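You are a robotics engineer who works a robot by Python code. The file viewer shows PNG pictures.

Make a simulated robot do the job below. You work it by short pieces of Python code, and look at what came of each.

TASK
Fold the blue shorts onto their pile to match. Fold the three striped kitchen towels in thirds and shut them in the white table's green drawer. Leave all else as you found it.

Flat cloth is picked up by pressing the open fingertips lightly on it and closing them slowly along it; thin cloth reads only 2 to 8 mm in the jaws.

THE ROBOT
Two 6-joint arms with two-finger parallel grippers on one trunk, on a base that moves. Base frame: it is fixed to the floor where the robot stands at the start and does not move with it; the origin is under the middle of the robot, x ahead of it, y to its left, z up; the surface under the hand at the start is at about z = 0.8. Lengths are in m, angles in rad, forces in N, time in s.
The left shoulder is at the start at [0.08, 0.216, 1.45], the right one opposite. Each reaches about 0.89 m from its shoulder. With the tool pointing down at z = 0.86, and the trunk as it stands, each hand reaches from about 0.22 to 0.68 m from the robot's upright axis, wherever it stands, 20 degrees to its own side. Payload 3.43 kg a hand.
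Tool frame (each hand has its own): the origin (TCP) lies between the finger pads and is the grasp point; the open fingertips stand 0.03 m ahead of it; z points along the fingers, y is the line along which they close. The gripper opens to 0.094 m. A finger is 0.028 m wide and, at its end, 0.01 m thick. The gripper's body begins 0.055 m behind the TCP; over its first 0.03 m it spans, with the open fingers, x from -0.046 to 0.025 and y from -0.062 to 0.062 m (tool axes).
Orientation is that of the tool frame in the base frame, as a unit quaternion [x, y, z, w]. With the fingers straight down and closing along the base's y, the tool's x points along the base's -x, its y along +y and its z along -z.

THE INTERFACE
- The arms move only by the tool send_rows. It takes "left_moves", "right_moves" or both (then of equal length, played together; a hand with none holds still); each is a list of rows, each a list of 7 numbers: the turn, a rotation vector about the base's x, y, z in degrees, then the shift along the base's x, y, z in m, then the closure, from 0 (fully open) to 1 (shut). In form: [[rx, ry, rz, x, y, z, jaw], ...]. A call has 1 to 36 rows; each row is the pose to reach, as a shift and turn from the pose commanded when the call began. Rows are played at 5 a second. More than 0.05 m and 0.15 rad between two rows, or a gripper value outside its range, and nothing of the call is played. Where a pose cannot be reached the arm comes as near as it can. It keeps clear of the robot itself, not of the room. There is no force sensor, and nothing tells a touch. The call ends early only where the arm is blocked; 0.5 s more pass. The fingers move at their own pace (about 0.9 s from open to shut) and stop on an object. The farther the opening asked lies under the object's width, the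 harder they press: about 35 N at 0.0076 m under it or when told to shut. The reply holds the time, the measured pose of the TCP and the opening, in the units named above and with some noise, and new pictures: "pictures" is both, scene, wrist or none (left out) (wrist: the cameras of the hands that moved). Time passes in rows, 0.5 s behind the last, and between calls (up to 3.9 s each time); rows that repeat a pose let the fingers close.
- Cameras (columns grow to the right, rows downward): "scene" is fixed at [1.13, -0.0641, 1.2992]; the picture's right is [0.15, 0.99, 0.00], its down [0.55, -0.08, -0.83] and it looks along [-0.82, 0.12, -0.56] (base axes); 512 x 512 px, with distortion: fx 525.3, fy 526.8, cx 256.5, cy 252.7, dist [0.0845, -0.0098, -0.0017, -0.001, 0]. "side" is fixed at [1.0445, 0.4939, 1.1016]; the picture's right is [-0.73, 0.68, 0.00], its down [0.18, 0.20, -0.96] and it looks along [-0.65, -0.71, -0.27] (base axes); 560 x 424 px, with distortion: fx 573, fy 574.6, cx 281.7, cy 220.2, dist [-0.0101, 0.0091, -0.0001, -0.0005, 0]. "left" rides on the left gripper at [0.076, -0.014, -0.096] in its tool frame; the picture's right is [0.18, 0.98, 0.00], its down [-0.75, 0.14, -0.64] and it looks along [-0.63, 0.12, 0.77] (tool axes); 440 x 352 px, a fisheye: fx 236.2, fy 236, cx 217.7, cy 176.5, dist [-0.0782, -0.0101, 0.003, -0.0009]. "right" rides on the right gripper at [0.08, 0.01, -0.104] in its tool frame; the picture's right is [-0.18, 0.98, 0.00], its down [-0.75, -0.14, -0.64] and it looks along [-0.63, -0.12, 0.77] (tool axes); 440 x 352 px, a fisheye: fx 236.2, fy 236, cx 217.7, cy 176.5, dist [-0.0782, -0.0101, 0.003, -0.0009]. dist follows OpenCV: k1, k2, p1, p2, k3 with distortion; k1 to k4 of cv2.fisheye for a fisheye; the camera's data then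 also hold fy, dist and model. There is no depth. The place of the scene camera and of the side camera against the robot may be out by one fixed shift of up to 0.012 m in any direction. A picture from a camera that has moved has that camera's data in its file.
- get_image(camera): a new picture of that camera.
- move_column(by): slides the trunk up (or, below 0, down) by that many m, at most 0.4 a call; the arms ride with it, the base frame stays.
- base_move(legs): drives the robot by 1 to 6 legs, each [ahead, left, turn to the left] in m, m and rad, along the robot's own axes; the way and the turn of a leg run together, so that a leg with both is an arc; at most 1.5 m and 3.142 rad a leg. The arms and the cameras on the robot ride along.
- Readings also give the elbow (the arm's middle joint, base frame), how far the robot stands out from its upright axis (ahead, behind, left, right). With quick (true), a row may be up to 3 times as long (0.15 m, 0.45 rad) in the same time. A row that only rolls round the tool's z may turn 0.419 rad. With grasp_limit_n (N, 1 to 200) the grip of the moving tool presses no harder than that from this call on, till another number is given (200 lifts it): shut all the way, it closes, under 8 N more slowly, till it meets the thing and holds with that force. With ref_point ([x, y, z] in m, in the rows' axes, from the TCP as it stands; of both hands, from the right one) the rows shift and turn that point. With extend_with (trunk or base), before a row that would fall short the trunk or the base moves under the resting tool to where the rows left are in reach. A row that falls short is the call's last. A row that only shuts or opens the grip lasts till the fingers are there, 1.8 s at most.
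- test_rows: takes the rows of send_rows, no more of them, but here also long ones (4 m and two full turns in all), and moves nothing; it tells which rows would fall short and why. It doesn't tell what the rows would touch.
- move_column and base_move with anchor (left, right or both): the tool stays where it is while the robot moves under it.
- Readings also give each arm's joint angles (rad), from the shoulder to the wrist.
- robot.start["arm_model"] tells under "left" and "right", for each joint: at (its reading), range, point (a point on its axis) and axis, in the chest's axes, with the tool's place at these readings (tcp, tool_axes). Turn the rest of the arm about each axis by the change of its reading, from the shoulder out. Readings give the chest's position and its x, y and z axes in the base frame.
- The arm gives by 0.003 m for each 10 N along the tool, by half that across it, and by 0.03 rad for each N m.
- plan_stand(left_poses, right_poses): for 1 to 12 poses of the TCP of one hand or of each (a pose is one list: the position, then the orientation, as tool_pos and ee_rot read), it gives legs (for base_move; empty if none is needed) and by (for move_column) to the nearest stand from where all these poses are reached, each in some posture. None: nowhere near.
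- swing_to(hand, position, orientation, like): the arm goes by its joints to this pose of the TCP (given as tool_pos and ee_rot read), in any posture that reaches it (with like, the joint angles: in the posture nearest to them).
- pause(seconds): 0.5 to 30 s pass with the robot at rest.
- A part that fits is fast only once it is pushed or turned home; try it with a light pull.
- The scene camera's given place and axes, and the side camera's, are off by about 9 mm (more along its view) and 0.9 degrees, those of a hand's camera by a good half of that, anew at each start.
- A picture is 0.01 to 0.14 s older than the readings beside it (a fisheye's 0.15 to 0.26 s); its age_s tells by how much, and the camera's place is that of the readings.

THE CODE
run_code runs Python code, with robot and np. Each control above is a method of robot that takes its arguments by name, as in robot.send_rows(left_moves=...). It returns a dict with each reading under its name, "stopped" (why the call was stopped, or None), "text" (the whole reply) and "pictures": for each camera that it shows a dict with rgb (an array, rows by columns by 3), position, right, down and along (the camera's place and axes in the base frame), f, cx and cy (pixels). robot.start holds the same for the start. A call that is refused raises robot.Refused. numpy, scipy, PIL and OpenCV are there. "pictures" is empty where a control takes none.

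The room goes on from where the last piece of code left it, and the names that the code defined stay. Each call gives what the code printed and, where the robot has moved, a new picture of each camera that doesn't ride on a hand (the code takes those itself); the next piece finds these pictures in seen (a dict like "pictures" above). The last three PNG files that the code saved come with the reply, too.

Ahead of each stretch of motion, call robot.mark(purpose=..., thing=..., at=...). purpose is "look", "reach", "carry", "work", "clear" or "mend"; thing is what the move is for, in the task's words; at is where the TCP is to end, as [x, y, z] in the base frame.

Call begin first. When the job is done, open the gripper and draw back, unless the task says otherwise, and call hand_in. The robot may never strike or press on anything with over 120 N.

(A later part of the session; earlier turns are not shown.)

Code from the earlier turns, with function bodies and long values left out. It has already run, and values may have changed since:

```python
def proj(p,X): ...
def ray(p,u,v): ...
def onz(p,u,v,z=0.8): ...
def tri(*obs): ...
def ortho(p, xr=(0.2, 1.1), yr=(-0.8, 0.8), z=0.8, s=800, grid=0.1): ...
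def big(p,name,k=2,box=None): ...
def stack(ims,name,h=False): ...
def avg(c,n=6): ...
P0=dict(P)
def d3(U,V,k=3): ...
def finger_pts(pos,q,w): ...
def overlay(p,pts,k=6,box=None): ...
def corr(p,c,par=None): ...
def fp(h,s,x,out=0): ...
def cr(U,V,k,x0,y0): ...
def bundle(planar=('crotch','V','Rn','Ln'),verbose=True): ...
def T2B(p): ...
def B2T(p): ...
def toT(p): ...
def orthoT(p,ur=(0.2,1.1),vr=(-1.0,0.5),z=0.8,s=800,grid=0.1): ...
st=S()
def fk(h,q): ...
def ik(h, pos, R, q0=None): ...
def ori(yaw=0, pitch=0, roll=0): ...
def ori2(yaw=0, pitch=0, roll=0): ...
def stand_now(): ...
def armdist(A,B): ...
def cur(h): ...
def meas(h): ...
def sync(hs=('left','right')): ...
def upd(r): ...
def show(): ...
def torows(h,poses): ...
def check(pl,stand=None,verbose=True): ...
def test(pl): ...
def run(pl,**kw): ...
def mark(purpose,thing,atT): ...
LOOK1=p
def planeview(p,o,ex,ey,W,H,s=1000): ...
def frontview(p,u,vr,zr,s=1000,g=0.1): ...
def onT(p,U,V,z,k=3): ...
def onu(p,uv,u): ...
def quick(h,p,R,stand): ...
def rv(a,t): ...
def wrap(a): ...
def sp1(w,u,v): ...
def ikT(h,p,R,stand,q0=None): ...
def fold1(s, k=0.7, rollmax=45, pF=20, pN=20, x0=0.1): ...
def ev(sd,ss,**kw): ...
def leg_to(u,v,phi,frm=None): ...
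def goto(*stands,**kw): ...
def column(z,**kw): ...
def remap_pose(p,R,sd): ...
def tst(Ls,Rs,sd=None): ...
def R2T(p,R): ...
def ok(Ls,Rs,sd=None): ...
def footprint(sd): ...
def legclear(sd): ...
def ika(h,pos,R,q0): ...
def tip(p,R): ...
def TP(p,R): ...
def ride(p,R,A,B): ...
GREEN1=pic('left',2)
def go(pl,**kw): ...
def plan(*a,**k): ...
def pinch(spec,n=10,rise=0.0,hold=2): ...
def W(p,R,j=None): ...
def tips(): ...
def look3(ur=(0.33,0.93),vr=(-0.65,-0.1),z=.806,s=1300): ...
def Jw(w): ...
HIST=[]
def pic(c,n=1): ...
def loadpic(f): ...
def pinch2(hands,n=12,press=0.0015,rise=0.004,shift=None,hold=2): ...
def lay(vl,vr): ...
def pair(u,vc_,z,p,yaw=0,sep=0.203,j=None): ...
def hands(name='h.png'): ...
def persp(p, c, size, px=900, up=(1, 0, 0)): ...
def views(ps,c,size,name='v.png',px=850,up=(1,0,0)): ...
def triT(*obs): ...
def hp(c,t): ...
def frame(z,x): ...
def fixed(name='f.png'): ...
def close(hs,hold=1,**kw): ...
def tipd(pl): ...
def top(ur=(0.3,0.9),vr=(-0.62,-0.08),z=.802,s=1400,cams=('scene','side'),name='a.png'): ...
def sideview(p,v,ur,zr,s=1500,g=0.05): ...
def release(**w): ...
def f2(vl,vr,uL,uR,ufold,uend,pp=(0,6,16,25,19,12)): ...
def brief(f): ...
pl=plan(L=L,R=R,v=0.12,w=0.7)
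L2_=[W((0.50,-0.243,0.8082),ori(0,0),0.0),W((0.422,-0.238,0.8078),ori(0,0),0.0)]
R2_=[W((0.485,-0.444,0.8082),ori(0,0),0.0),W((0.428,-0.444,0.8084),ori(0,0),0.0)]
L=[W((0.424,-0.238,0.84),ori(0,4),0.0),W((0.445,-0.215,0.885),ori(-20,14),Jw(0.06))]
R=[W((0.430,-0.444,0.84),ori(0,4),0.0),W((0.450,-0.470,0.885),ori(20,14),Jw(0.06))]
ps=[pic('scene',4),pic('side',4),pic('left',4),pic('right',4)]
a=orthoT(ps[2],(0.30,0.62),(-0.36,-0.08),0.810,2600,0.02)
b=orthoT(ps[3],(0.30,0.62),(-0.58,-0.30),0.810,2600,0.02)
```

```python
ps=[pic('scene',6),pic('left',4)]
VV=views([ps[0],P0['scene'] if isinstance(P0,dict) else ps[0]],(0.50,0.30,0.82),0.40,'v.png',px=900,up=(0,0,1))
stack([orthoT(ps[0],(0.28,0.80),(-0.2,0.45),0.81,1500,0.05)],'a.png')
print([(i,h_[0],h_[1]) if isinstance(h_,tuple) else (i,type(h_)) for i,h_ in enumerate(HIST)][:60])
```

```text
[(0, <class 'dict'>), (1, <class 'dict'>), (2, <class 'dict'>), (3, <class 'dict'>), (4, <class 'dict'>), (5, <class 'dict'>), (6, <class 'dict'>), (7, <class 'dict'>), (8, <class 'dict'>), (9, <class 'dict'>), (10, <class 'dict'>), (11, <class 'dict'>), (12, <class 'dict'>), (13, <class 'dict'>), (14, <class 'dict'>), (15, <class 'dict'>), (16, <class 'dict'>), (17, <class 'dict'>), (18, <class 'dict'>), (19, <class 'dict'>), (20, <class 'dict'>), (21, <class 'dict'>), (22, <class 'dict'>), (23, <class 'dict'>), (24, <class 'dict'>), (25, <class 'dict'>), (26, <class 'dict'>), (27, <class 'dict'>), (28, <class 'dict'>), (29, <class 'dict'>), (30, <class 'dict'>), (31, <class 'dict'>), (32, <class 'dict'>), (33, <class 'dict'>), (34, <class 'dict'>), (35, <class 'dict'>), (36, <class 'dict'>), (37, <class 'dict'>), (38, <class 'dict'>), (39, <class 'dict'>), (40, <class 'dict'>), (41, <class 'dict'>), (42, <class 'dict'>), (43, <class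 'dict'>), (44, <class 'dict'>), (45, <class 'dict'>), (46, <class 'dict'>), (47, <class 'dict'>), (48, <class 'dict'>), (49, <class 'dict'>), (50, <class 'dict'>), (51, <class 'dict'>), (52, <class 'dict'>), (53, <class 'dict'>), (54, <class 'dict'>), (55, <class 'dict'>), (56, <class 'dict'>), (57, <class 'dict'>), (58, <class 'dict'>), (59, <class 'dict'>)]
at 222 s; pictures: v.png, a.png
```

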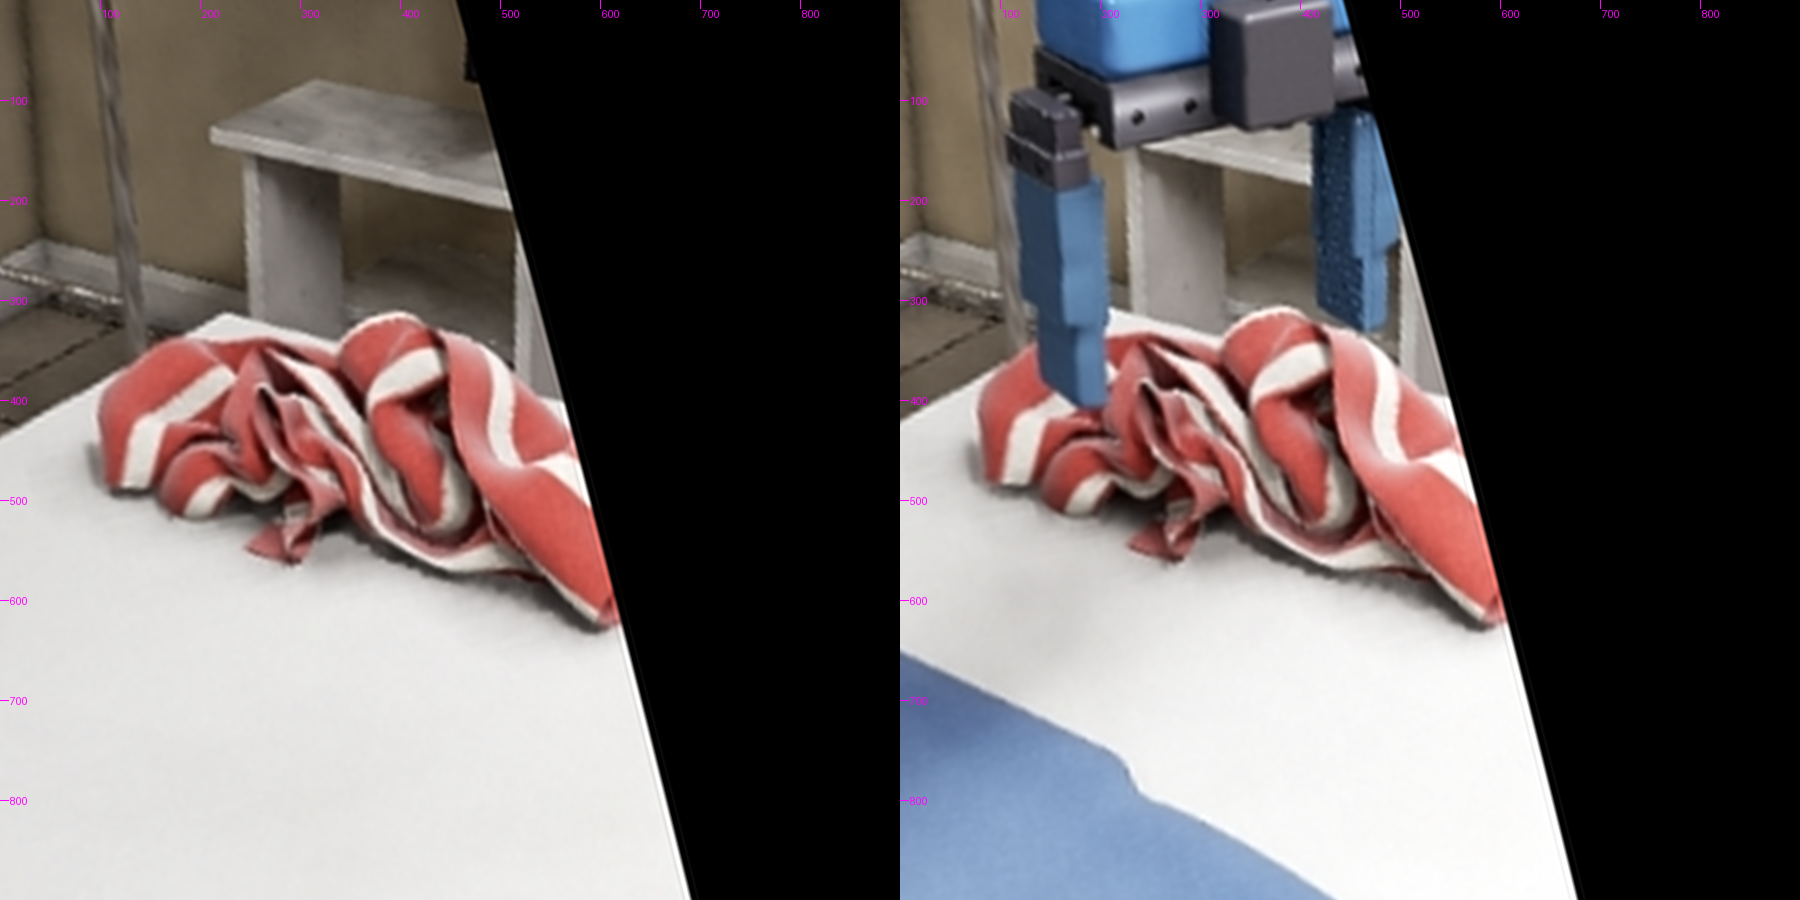

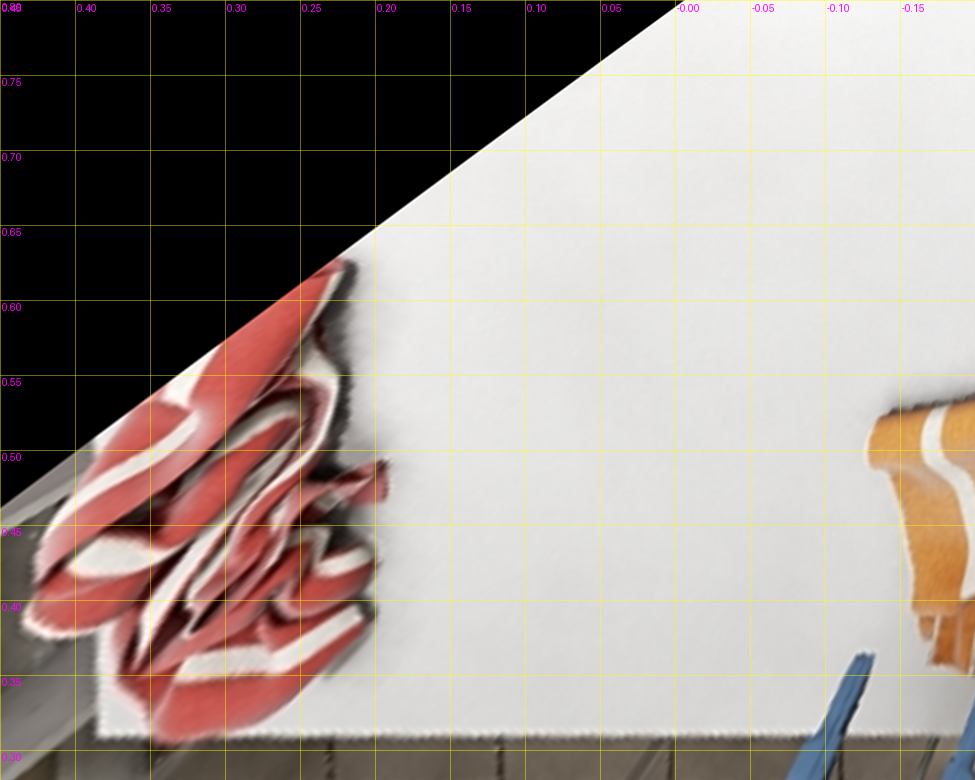

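```python
print(HIST[0].keys(), type(LOOK1), type(GREEN1))
cands=[]
allp=[('P0',P0['left']),('P0r',P0['right'])]
for nm,o_ in (('LOOK1',LOOK1),('GREEN1',GREEN1)):
    if 'rgb' in o_: allp.append((nm,o_))
    else: allp+= [(nm+k_,v_) for k_,v_ in o_.items()]
allp+=[(str(i),h_) for i,h_ in enumerate(HIST)]
c_=np.array([0.5,0.29,0.82])
for nm,p_ in allp:
    pT=toT(p_); uv_=proj(pT,c_); d_=np.linalg.norm(np.array(pT['position'])-c_) if 'position' in pT else None
    if p_['rgb'].shape[0]==352 and 20<uv_[0]<420 and 10<uv_[1]<330:
        px=p_['rgb'][int(uv_[1])-3:int(uv_[1])+4,int(uv_[0])-3:int(uv_[0])+4].reshape(-1,3).mean(0)
        cands.append((d_,nm,p_)); print(nm,np.round(uv_),round(d_,2),px.round(),np.round(pT['position'],2))
```

```text
dict_keys(['position', 'right', 'down', 'along', 'f', 'cx', 'cy', 'fy', 'dist', 'model', 'age_s', 'rgb', 'raw', 'cam', 't']) <class 'dict'> <class 'dict'>
LOOK1 [373. 261.] 1.03 [87. 43. 39.] [-0.02 -0.58  1.  ]
0 [288. 325.] 0.88 [57. 69. 91.] [ 0.59 -0.57  0.99]
8 [289. 315.] 0.87 [57. 71. 96.] [ 0.55 -0.55  1.04]
12 [313. 309.] 1.24 [ 67.  92. 126.] [ 0.56 -0.89  1.21]
17 [313. 309.] 1.24 [ 66.  92. 125.] [ 0.56 -0.89  1.21]
20 [289. 328.] 1.2 [ 65.  95. 133.] [ 0.44 -0.89  1.05]
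23 [259. 327.] 1.2 [ 57.  93. 136.] [ 0.28 -0.89  0.9 ]
60 [346.  92.] 0.93 [97. 52. 45.] [ 0.27 -0.59  0.98]
63 [346.  92.] 0.93 [108.  61.  54.] [ 0.27 -0.59  0.98]
77 [295. 324.] 0.9 [59. 72. 96.] [ 0.59 -0.59  1.  ]
82 [336. 319.] 0.93 [55. 68. 89.] [ 0.75 -0.59  1.  ]
86 [336. 325.] 0.92 [49. 67. 93.] [ 0.78 -0.58  0.94]
90 [335. 324.] 0.92 [50. 69. 95.] [ 0.78 -0.58  0.94]
104 [237. 325.] 0.9 [122. 124. 100.] [ 0.37 -0.58  1.  ]
110 [237. 325.] 0.9 [116. 120.  95.] [ 0.37 -0.58  1.  ]
at 222 s; pictures: none, as the robot has not moved
```

```python
sc=pic('scene'); sd_=pic('side')
print(toT(sc)['position'],toT(sd_)['position'])
for X in [(0.5,0.13,1.1),(0.45,0.05,1.1),(0.4,0.0,1.1),(0.45,-0.05,1.1),(0.45,0.1,1.0),(0.5,0.1,0.9),(0.4,0.1,1.12),(0.35,0.1,1.12),(0.35,0.0,1.12)]:
    print(X,proj(toT(sc),np.array(X)).round(),proj(toT(sd_),np.array(X)).round())
print({k:v for k,v in st.r.items() if k not in('text','pictures')})
print(st.r['text'])
```

```text
[ 1.0084 -0.49    1.2973] [1.1616 0.0418 1.1022]
(0.5, 0.13, 1.1) [444.  60.] [642.  59.]
(0.45, 0.05, 1.1) [375.  61.] [550.  59.]
(0.4, 0.0, 1.1) [324.  58.] [504.  58.]
(0.45, -0.05, 1.1) [317.  72.] [456.  58.]
(0.45, 0.1, 1.0) [390. 124.] [588. 153.]
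(0.5, 0.1, 0.9) [403. 195.] [578. 252.]
(0.4, 0.1, 1.12) [379.  33.] [601.  40.]
(0.35, 0.1, 1.12) [357.  27.] [597.  41.]
(0.35, 0.0, 1.12) [303.  36.] [508.  42.]
{'stopped': None, 'clock': 222.3, 'left_tool_pos': [0.4878, -0.0264, 0.9139], 'left_ee_rot': [-0.025, 0.992, 0.042, 0.113], 'left_width': 0.0597, 'left_joint angles': [-0.757, -0.201, 0.0, 2.292, -0.173, -1.906, 0.339], 'left_elbow': [0.167, 0.059, 0.987], 'right_tool_pos': [0.5922, -0.2592, 0.9134], 'right_ee_rot': [-0.363, 0.924, 0.001, 0.122], 'right_width': 0.0597, 'right_joint angles': [0.005, -0.4, 0.0, 2.44, -0.003, -1.796, -0.358], 'right_elbow': [0.269, -0.393, 1.002], 'trunk travel left (down, up)': [-0.681, 0.159], 'robot x, y, heading': [0.2091, -0.1826, 0.394], 'stands out': [0.36, 0.37, 0.33, 0.38], 'chest position': [0.2106, -0.1838, 1.3498], 'chest axes': [[0.9221, 0.387, -0.0001], [-0.387, 0.9221, 0.0001], [0.0001, 0.0, 1.0]], 'arm_model': {'left': {'at': [0.21031, 0.29426, 0.0, 1.69541, 0.00017, -1.98985, -0.21031], 'range': [[-1.8675, 1.8675], [-1.15192, 2.16421], [0.0, 0.0], [0.03491, 2.56563], [-2.86234, 2.86234], [-2.00713, 2.00713], [-3.00197, 3.00197]], 'point': [[0.0796, 0.2156, 0.1021], [0.0796, 0.2156, 0.0002], [0.1105, 0.2222, -0.1038], [0.2172, 0.245, -0.3359], [0.3227, 0.2675, -0.3283], [0.5156, 0.3087, -0.2404], [0.5156, 0.3087, -0.3104]], 'axis': [[-0.0003, 0.0, 1.0], [0.2088, -0.978, 0.0], [0.0, 0.0, 0.0], [0.2088, -0.978, 0.0], [-0.8933, -0.1907, -0.407], [0.2087, -0.978, 0.0002], [-0.0002, 0.0001, 1.0]], 'slides': [False, False, False, False, False, False, False], 'tcp': [0.5156, 0.3086, -0.4454], 'tool_axes': [[-1.0, 0.0, -0.0002], [0.0, 1.0, -0.0001], [0.0002, -0.0001, -1.0]]}, 'right': {'at': [0.01152, 0.47333, 0.0, 1.32575, 0.00157, -1.79821, -0.00995], 'range': [[-1.8675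, 1.8675], [-1.15192, 2.16421], [0.0, 0.0], [0.03491, 2.56563], [-2.86234, 2.86234], [-2.00713, 2.00713], [-3.00197, 3.00197]], 'point': [[0.0796, -0.2157, 0.1021], [0.0796, -0.2157, 0.0002], [0.1292, -0.2162, -0.0965], [0.2779, -0.2179, -0.3054], [0.3852, -0.2191, -0.3184], [0.5955, -0.2216, -0.2695], [0.5956, -0.2214, -0.3395]], 'axis': [[0.0003, 0.0, -1.0], [-0.0114, -0.9999, 0.0], [0.0, 0.0, 0.0], [-0.0114, -0.9999, 0.0], [0.9739, -0.0111, 0.2266], [-0.0111, -0.9999, -0.0016], [0.0011, 0.0016, -1.0]], 'slides': [False, False, False, False, False, False, False], 'tcp': [0.5958, -0.2212, -0.4745], 'tool_axes': [[-1.0, 0.0012, -0.0011], [0.0012, 1.0, 0.0016], [0.0011, 0.0016, -1.0]]}}, "right joints allow a turn about the tool's z of": [3.316, -2.618], "left joints allow a turn about the tool's z of": [3.316, -2.618]}
clock: 222.3
left_tool_pos: [0.4878, -0.0264, 0.9139]
left_ee_rot: [-0.025, 0.992, 0.042, 0.113]
left_width: 0.0597
left_joint angles: [-0.757, -0.201, 0.0, 2.292, -0.173, -1.906, 0.339]
left_elbow: [0.167, 0.059, 0.987]
right_tool_pos: [0.5922, -0.2592, 0.9134]
right_ee_rot: [-0.363, 0.924, 0.001, 0.122]
right_width: 0.0597
right_joint angles: [0.005, -0.4, 0.0, 2.44, -0.003, -1.796, -0.358]
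right_elbow: [0.269, -0.393, 1.002]
left joints allow a turn about the tool's z of: [3.316, -2.618]
right joints allow a turn about the tool's z of: [3.316, -2.618]
trunk travel left (down, up): [-0.681, 0.159]
robot x, y, heading: [0.2091, -0.1826, 0.394]
stands out: [0.36, 0.37, 0.33, 0.38]
chest position: [0.2106, -0.1838, 1.3498]
chest axes: [[0.9221, 0.387, -0.0001], [-0.387, 0.9221, 0.0001], [0.0001, 0.0, 1.0]]
at 222 s; pictures: none, as the robot has not moved
```

```python
mark('reach','red kitchen towel',(0.42,0.22,0.99))
print(legclear((-0.09,0.12,0,1.35)))
goto((-0.09,0.12,0.0)); tips()
PRE=[pic('left',2),pic('right',2)]
L=[W((0.33,0.19,0.92),ori(-10,16),Jw(0.05)),W((0.46,0.215,0.945),ori(0,14),Jw(0.05))]
go(plan(L=L,v=0.2)); tips()
RED1=pic('left',4); big(RED1,'h.png',3)
stack([orthoT(RED1,(0.28,0.95),(-0.1,0.45),0.82,1500,0.05)],'a.png')
big(PRE[0],'b.png',3)
```

```text
0.16216950533260008
[[-0.21249819413766513, 0.36900142568162164, 0.007485412364579169]] None
t 225.7 stopped None stand [-0.0919  0.1175  0.717   1.3498]
left T [0.226  0.1579 0.9137] err [0. 0. 0.] rot err 0.0 w 0.0597 q [-0.76 -0.2   0.    2.29 -0.17 -1.91  0.34]
right T [ 0.2338 -0.0971  0.9133] err [0. 0. 0.] rot err 0.0 w 0.0597 q [ 0.   -0.4   0.    2.44 -0.   -1.8  -0.36]
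left tip [0.2331 0.1578 0.8846] z [ 0.2383 -0.0009 -0.9712] y [0.3231 0.9431 0.0784]
right tip [ 0.241  -0.0972  0.8842] z [ 0.2402 -0.0032 -0.9707] y [-0.3398  0.9364 -0.0872]
every row is in reach
t 227.7 stopped None stand [-0.0919  0.1177  0.717   1.3498]
left T [0.4522 0.2158 0.974 ] err [-0.0005  0.0008 -0.0001] rot err 0.2 w 0.0498 q [-0.29  0.33  0.    1.86 -0.07 -1.96  0.24]
right T [ 0.2333 -0.0962  0.9136] err [-0.0005  0.0009  0.0003] rot err 0.0 w 0.0597 q [ 0.   -0.4   0.    2.44 -0.   -1.8  -0.36]
left tip [0.4594 0.2159 0.9449] z [ 0.2395  0.0017 -0.9709] y [0.0017 1.     0.0022]
right tip [ 0.2405 -0.0963  0.8845] z [ 0.2402 -0.0032 -0.9707] y [-0.3398  0.9364 -0.0872]
at 228 s; pictures: scene, side, h.png, a.png, b.png
```

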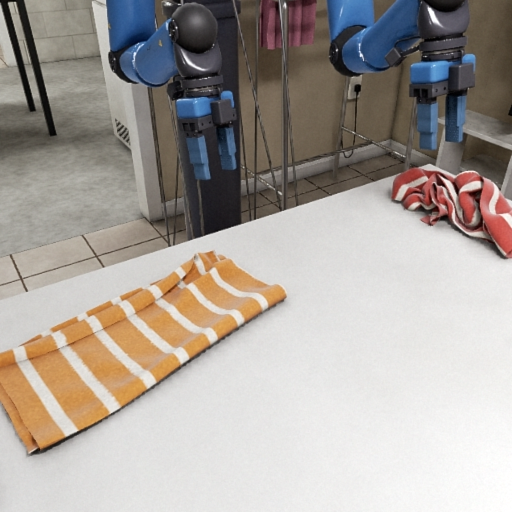

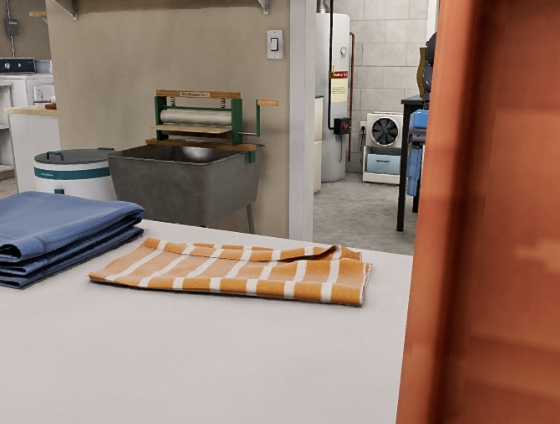

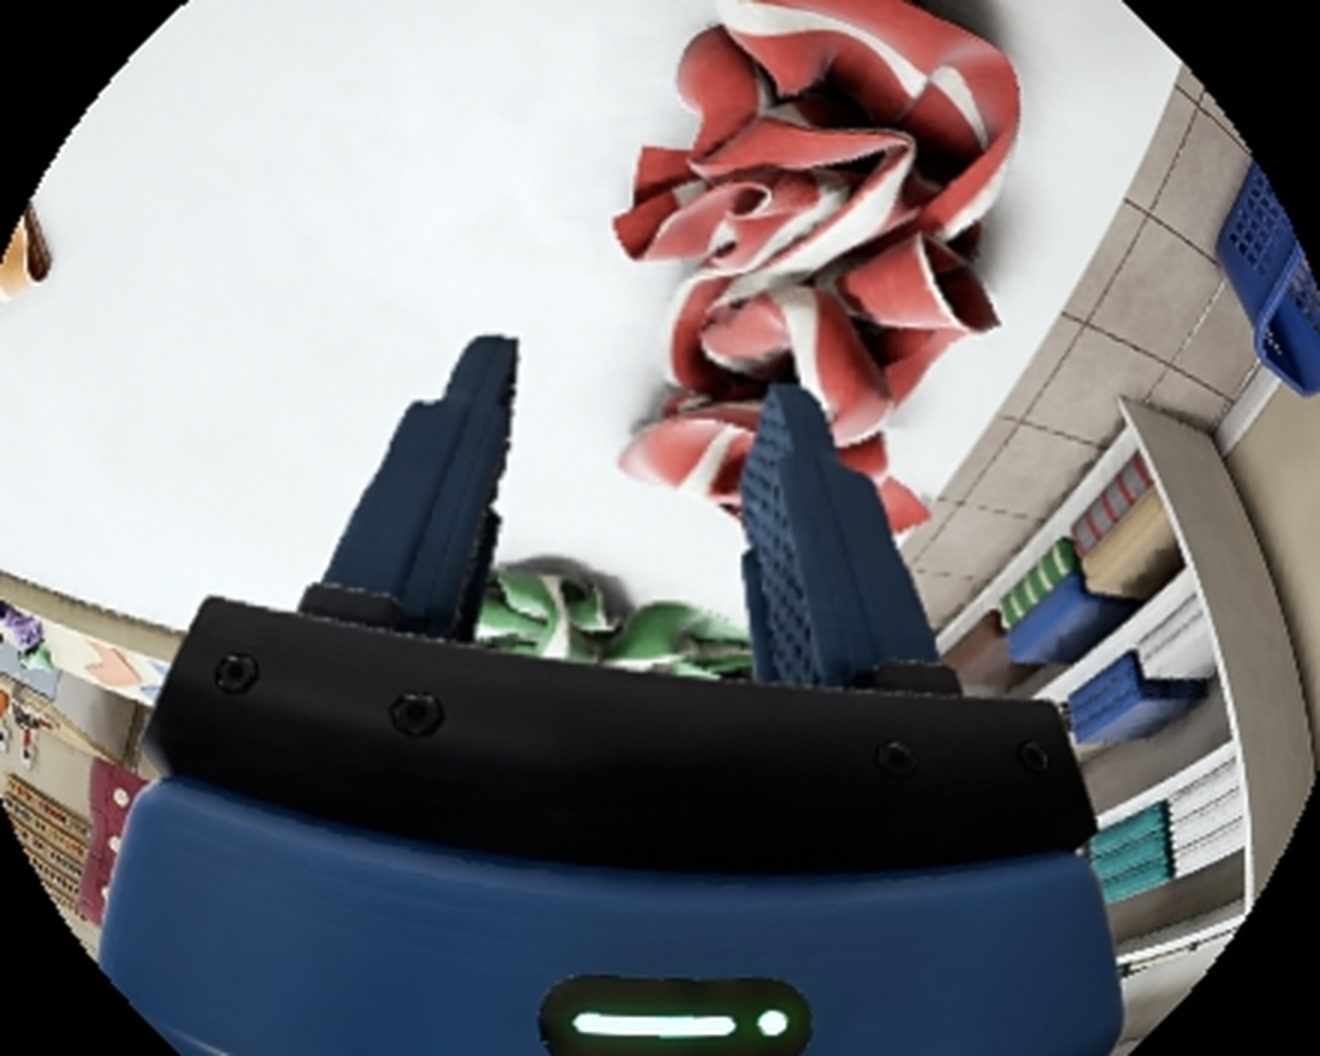

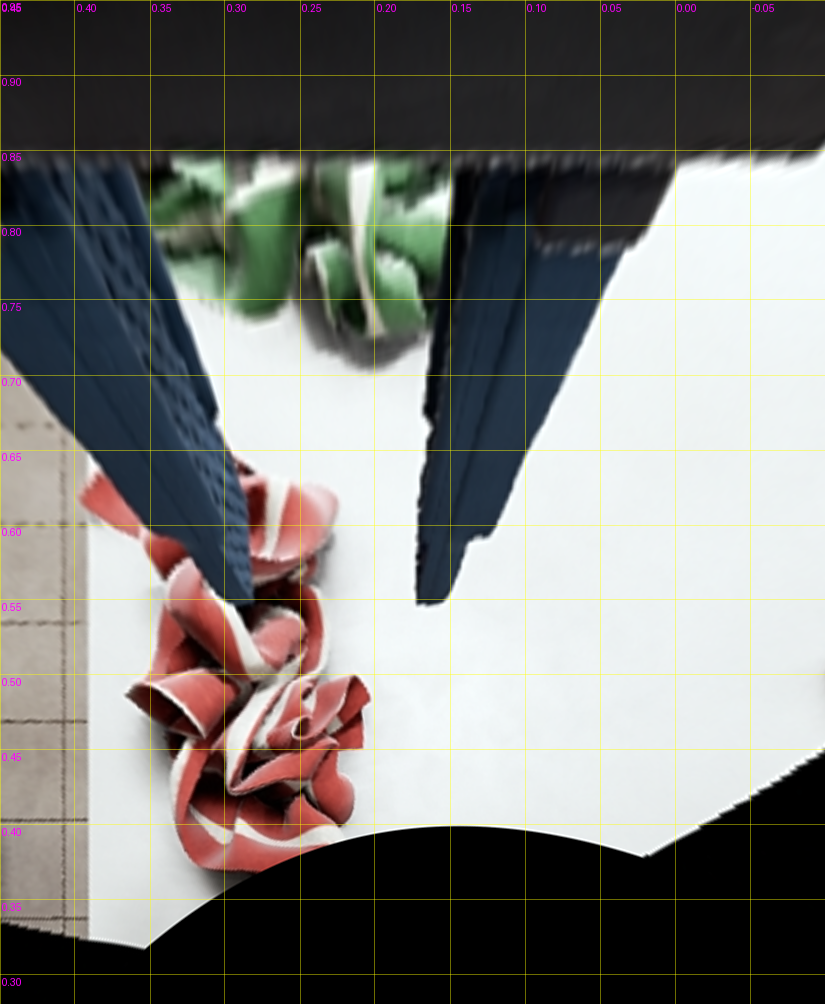

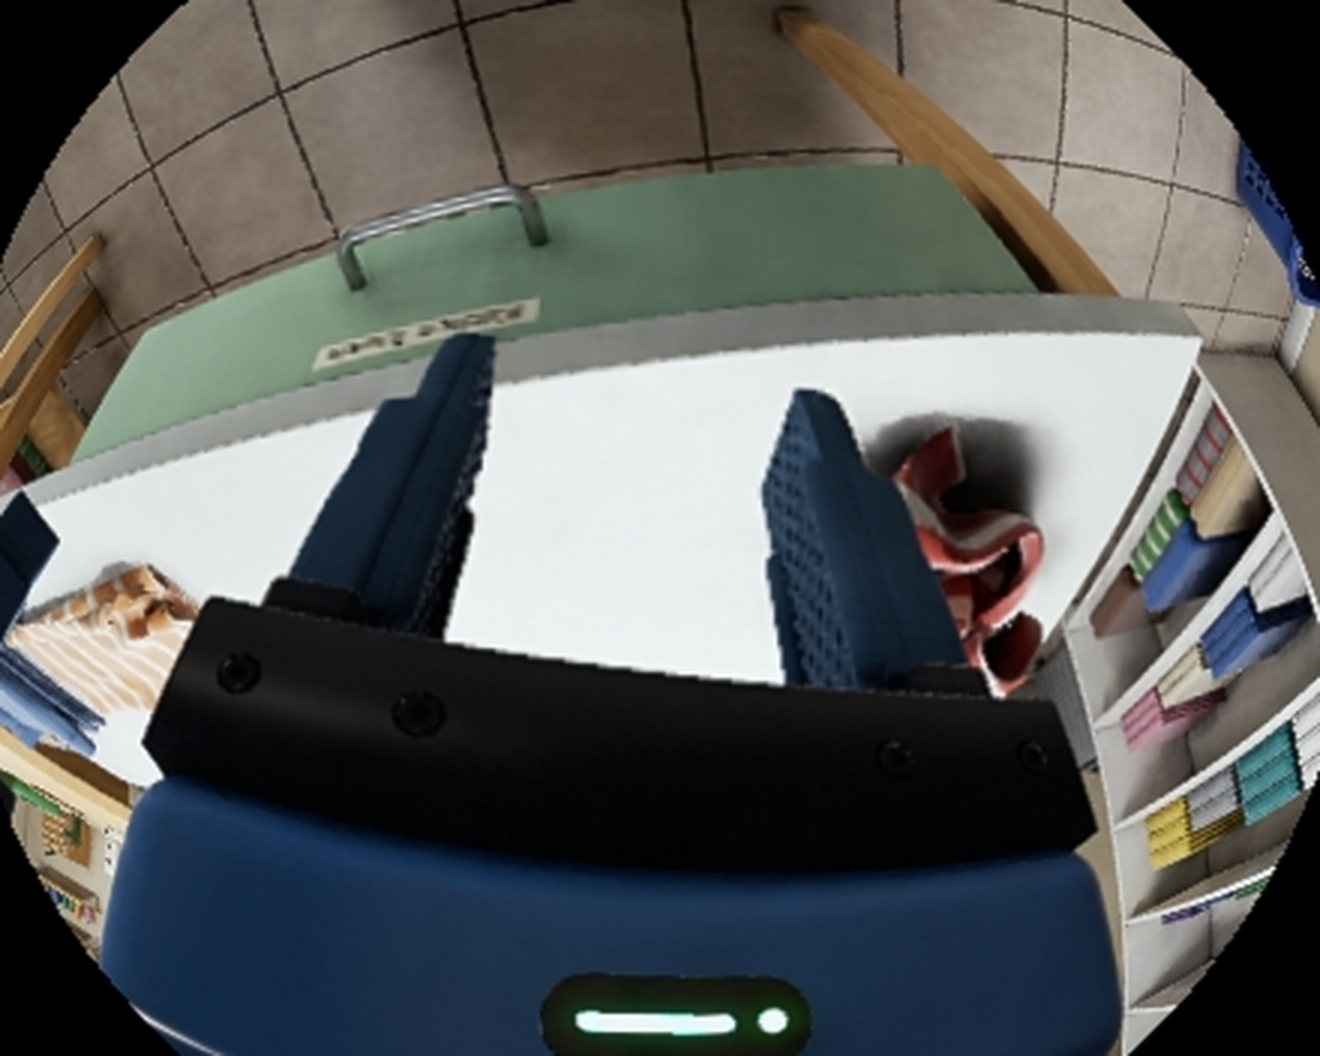

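```python
sc=pic('scene',6); RED1=pic('left',6)
VV=views([sc,RED1],(0.47,0.225,0.815),0.12,'v.png',px=900,up=(0,0,1))
big(RED1,'h.png',8,(185,0,345,125))
```

```text
at 228 s; pictures: v.png, h.png
```

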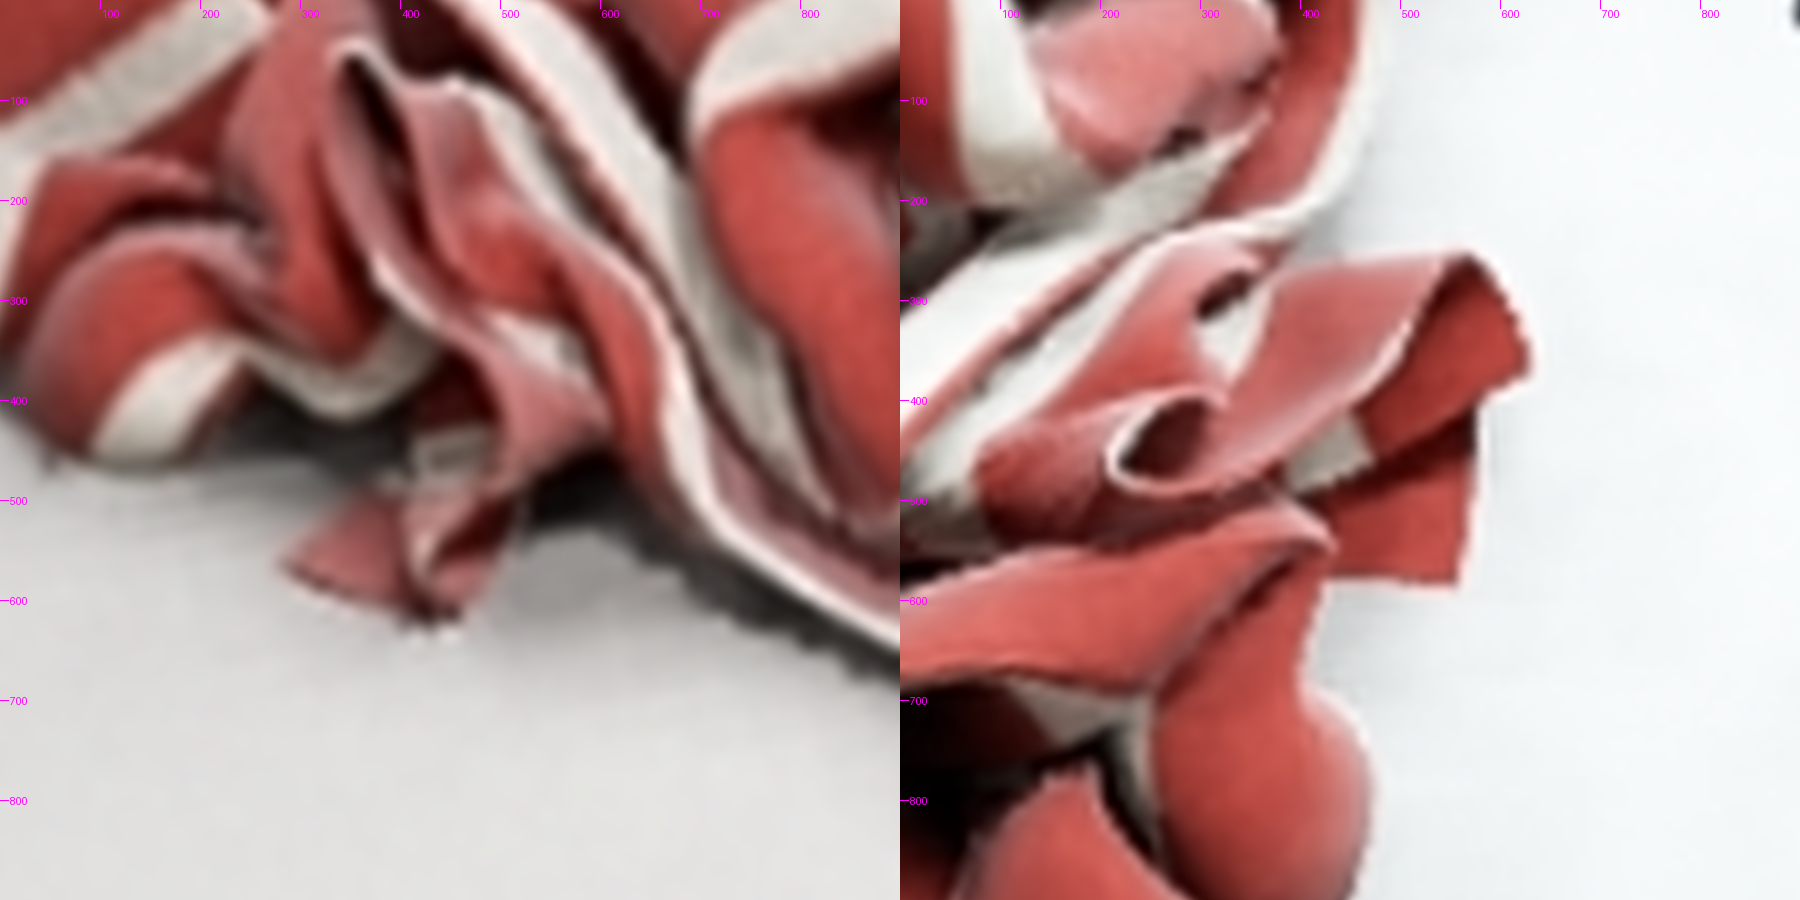

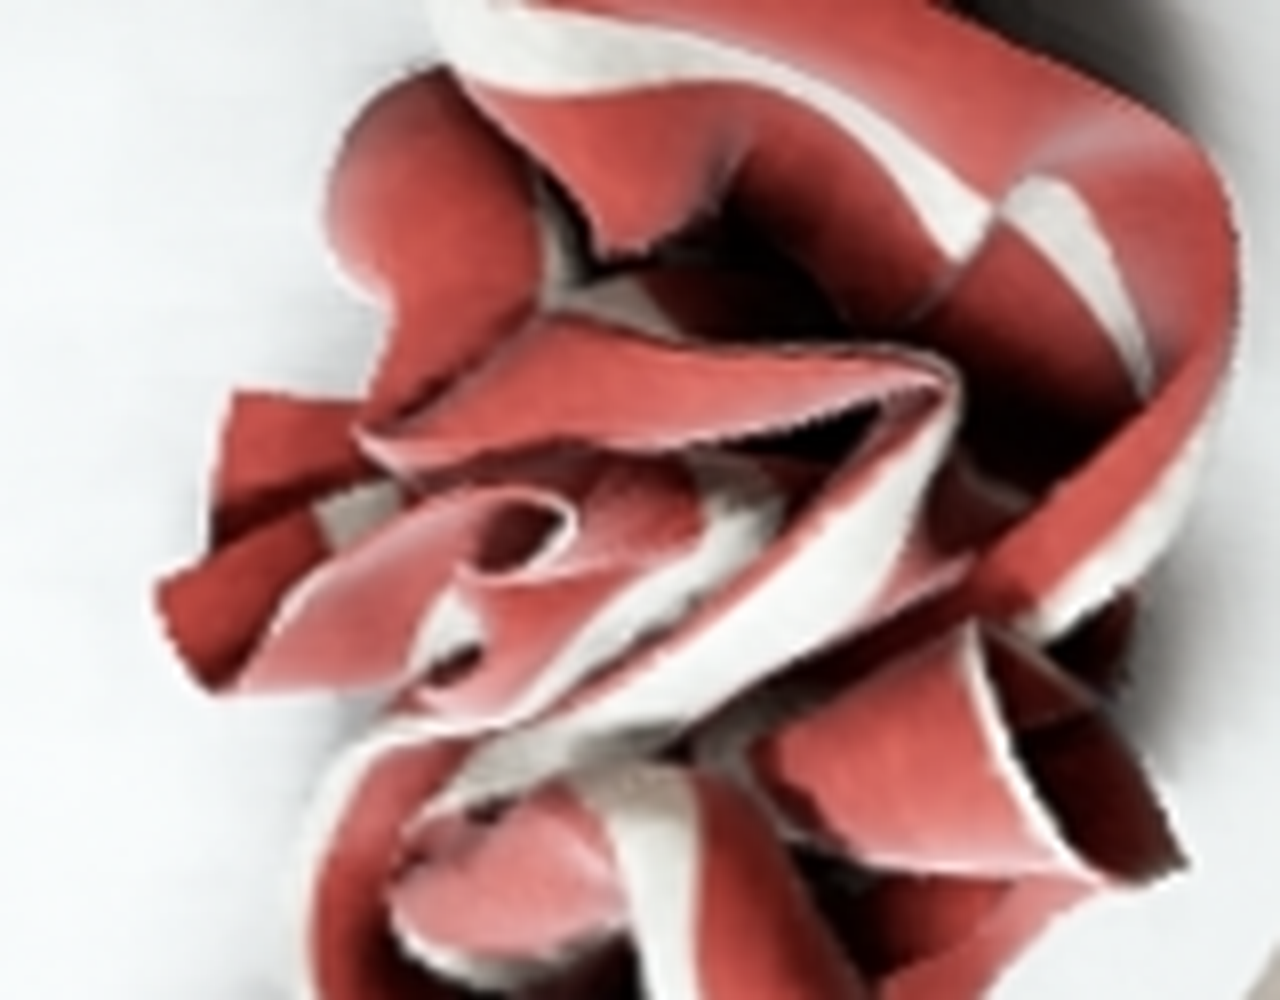

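```python
print('A',triT((VV[0],278,568),(VV[1],560,585)))
for s_ in [(425,585),(465,620),(520,500),(610,420)]:
    print(s_,'B',triT((VV[0],*s_),(VV[1],630,372)),'B2',triT((VV[0],*s_),(VV[1],570,255)))
print('curl',triT((VV[0],350,45),(VV[1],210,460)))
VW=views([sc,RED1,PRE[0],PRE[1]],(0.50,0.29,0.82),0.36,'v.png',px=480,up=(0,0,1))
VX=views([RED1,P0['left']],(0.61,0.31,0.82),0.24,'v2.png',px=800,up=(0,0,1))
```

```text
A (array([0.4574, 0.2065, 0.8016]), [0.0018, 0.0018])
(425, 585) B (array([0.4862, 0.2014, 0.8112]), [0.002, 0.002]) B2 (array([0.4929, 0.2056, 0.8163]), [0.0109, 0.0109])
(465, 620) B (array([0.4901, 0.2024, 0.8062]), [0.0005, 0.0005]) B2 (array([0.4971, 0.2067, 0.8113]), [0.0096, 0.0096])
(520, 500) B (array([0.4884, 0.2069, 0.8188]), [0.0058, 0.0058]) B2 (array([0.4952, 0.2112, 0.8232]), [0.003, 0.003])
(610, 420) B (array([0.4907, 0.2119, 0.826 ]), [0.0132, 0.0132]) B2 (array([0.4975, 0.2163, 0.8297]), [0.0046, 0.0046])
curl (array([0.4411, 0.2445, 0.8602]), [0.0023, 0.0023])
at 228 s; pictures: v.png, v2.png
```

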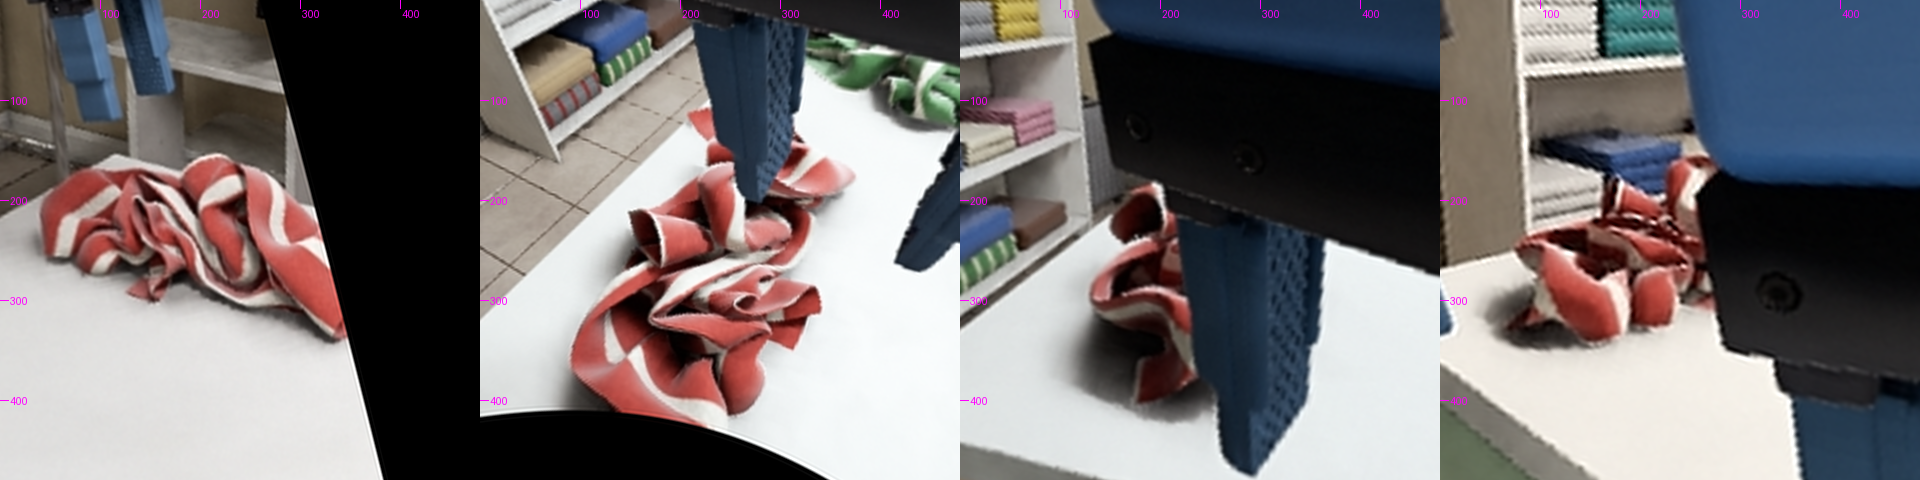

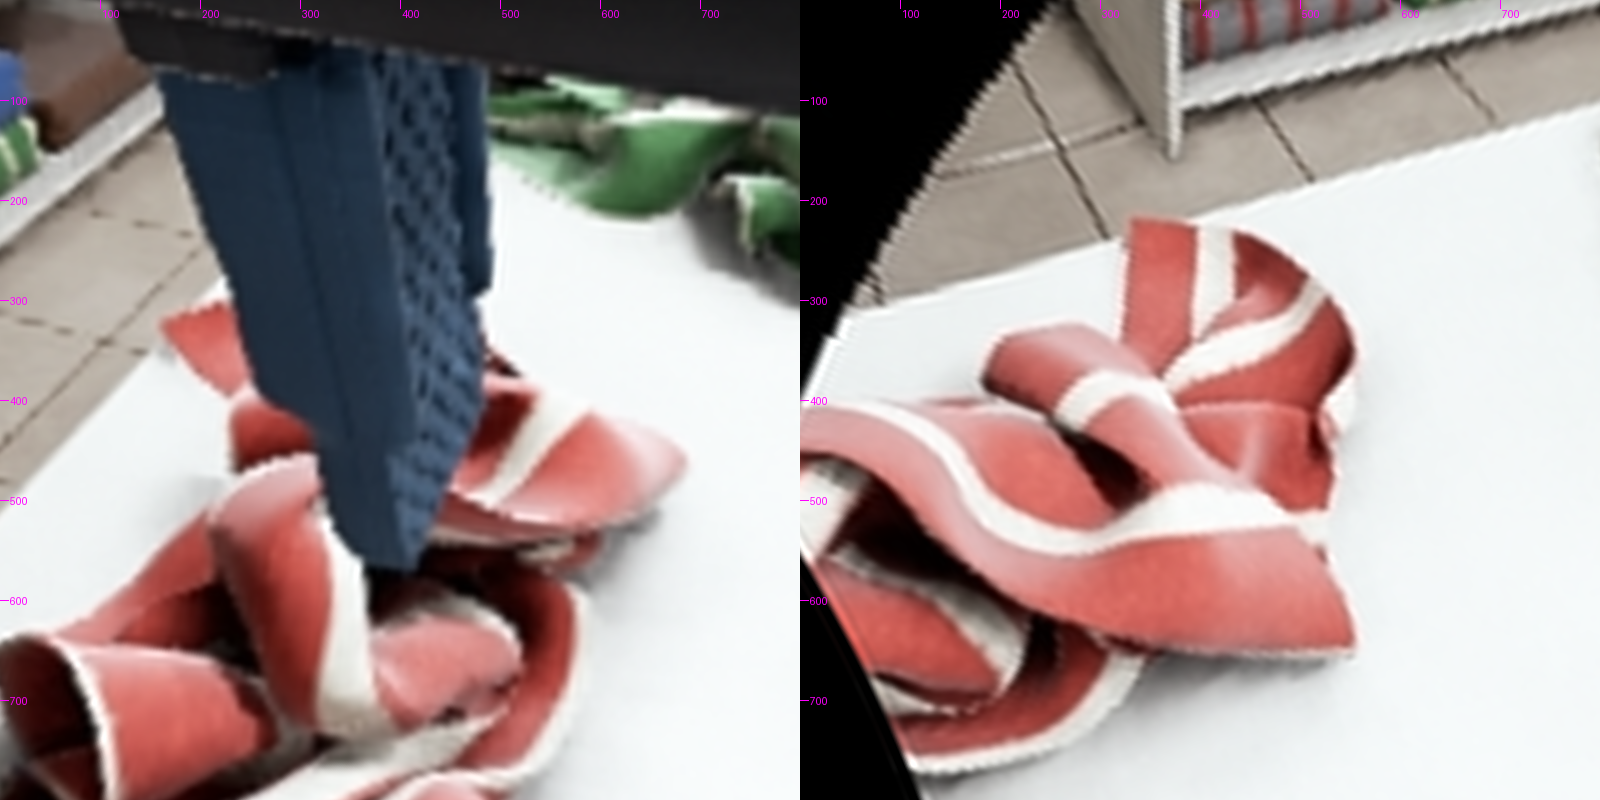

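```python
print('C',triT((VX[0],160,325),(VX[1],330,220)))
print('D',triT((VX[0],687,462),(VX[1],552,652)))
VY=views([sc,P0['left'],RED1],(0.61,0.26,0.815),0.14,'v.png',px=620,up=(0,0,1))
stack([orthoT(P0['left'],(0.48,0.74),(0.18,0.46),0.805,3000,0.02),orthoT(P0['left'],(0.48,0.74),(0.18,0.46),0.82,3000,0.02)],'a.png',True)
```

```text
C (array([0.6218, 0.4009, 0.813 ]), [0.0009, 0.0009])
D (array([0.6158, 0.2221, 0.8176]), [0.0031, 0.0031])
at 228 s; pictures: v.png, a.png
```

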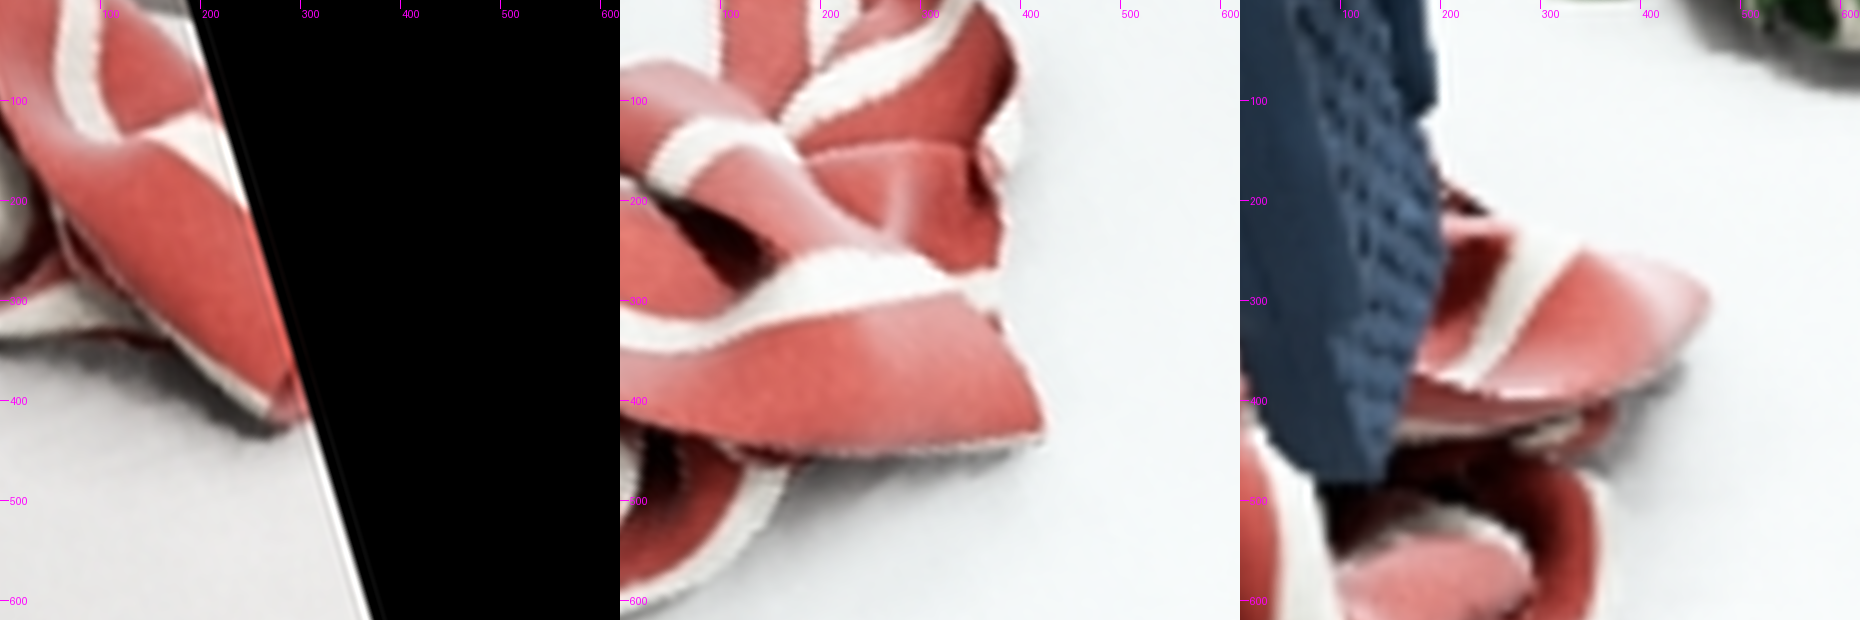

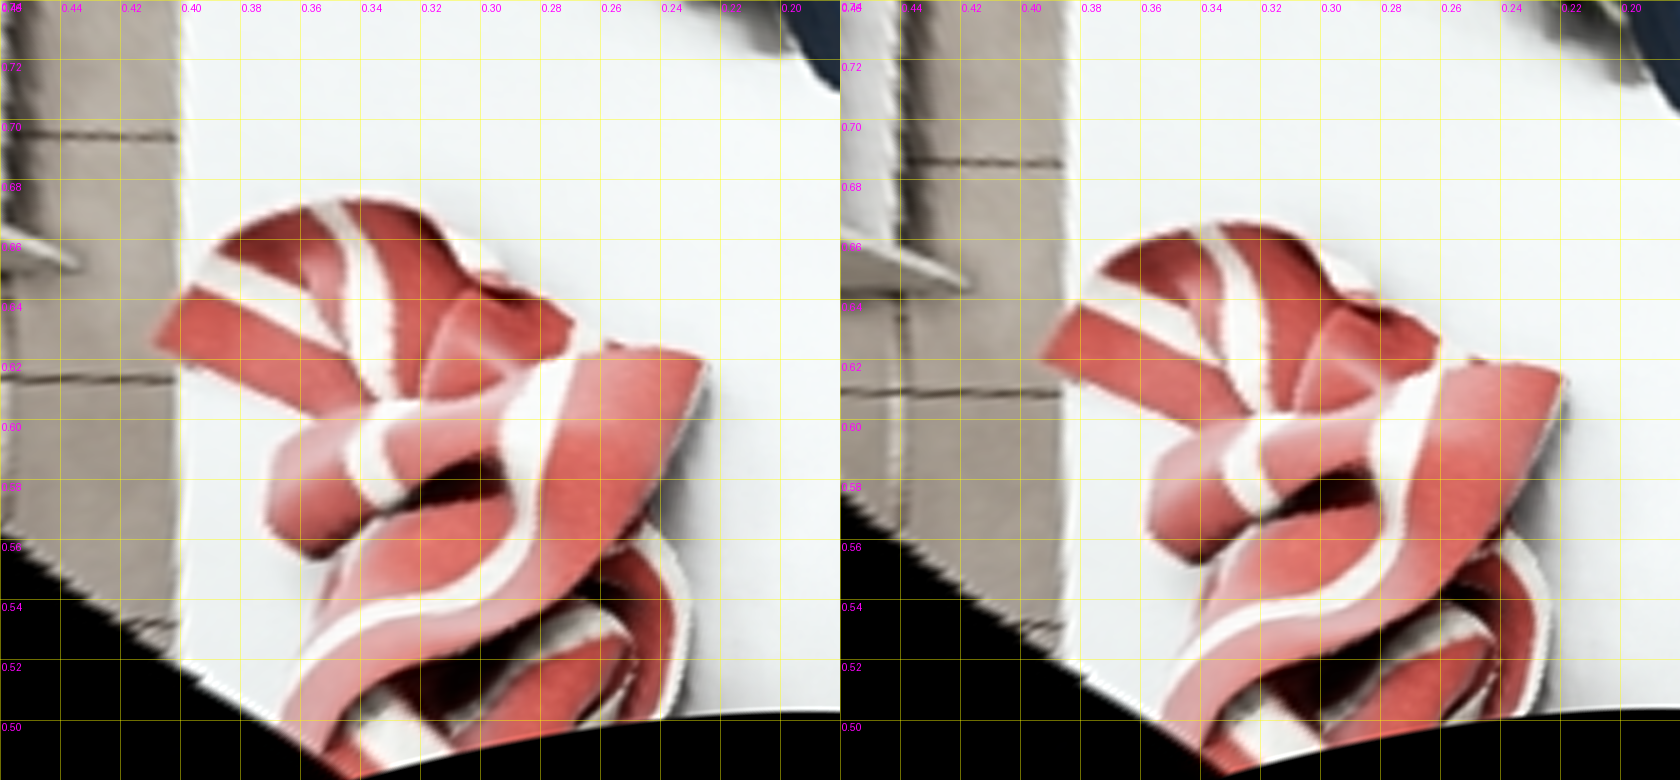

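```python
SD=(-0.01,0.13,0.0,1.35)
print(legclear(SD))
Lh=[W((0.57,0.33,0.94),ori(-15,12,-3),Jw(0.04)),W((0.615,0.415,0.895),ori(-30,5,-8),Jw(0.034))]
Rh=[W((0.45,0.06,0.93),ori(40,18,5),Jw(0.04)),W((0.595,0.222,0.875),ori(67,5,12),Jw(0.032))]
print(tst(Lh+[W((0.625,0.383,0.80),ori(-30,0),0.7)],Rh+[W((0.55,0.15,0.88),ori(67,5,8),0.7)],SD))
for p_ in [(ori(67,0,0)),(ori2(67,0,8)),(ori2(67,0,-8)),(ori(67,3,7))]:
    print(p_.apply([0,0,1]).round(2),p_.apply([0,1,0]).round(3), ikT('right',*W((0.603,0.240,0.802),p_)[:2],SD))
```

```text
0.08159115463478912
every row is in reach
[ 0.  0. -1.] [-0.921  0.391  0.   ] (array([-0.5481,  0.9323,  0.    ,  0.3713,  0.0001, -1.3038, -0.6213]), np.float64(0.017113595294627415), array([[ 0.0696, -0.0857,  1.3502],
       [ 0.3369,  0.0775,  1.1641],
       [ 0.603 ,  0.24  ,  1.037 ],
       [ 0.603 ,  0.24  ,  0.832 ]]))
[-0.13  0.05 -0.99] [-0.912  0.387  0.139] (array([-0.5068,  0.9417,  0.    ,  0.3713,  0.1117, -1.4005, -0.6863]), np.float64(0.03567793089224358), array([[ 0.0696, -0.0857,  1.3502],
       [ 0.3449,  0.0672,  1.167 ],
       [ 0.6331,  0.2272,  1.0347],
       [ 0.6068,  0.2384,  0.8317]]))
[ 0.13 -0.05 -0.99] [-0.912  0.387 -0.139] (array([-0.592 ,  0.9172,  0.    ,  0.3713, -0.1246, -1.2147, -0.5383]), np.float64(0.0017201789944354395), array([[ 0.0696, -0.0857,  1.3502],
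       [ 0.3271,  0.0875,  1.1594],
       [ 0.5729,  0.2528,  1.0347],
       [ 0.5992,  0.2416,  0.8317]]))
[ 0.05  0.12 -0.99] [-0.919  0.394 -0.   ] (array([-0.5181,  0.8574,  0.    ,  0.4903,  0.0845, -1.2427, -0.6711]), np.float64(0.0), array([[ 0.0696, -0.0857,  1.3502],
       [ 0.3288,  0.0621,  1.1412],
       [ 0.5907,  0.2114,  1.0349],
       [ 0.6014,  0.2363,  0.8317]]))
at 228 s; pictures: scene, side
```

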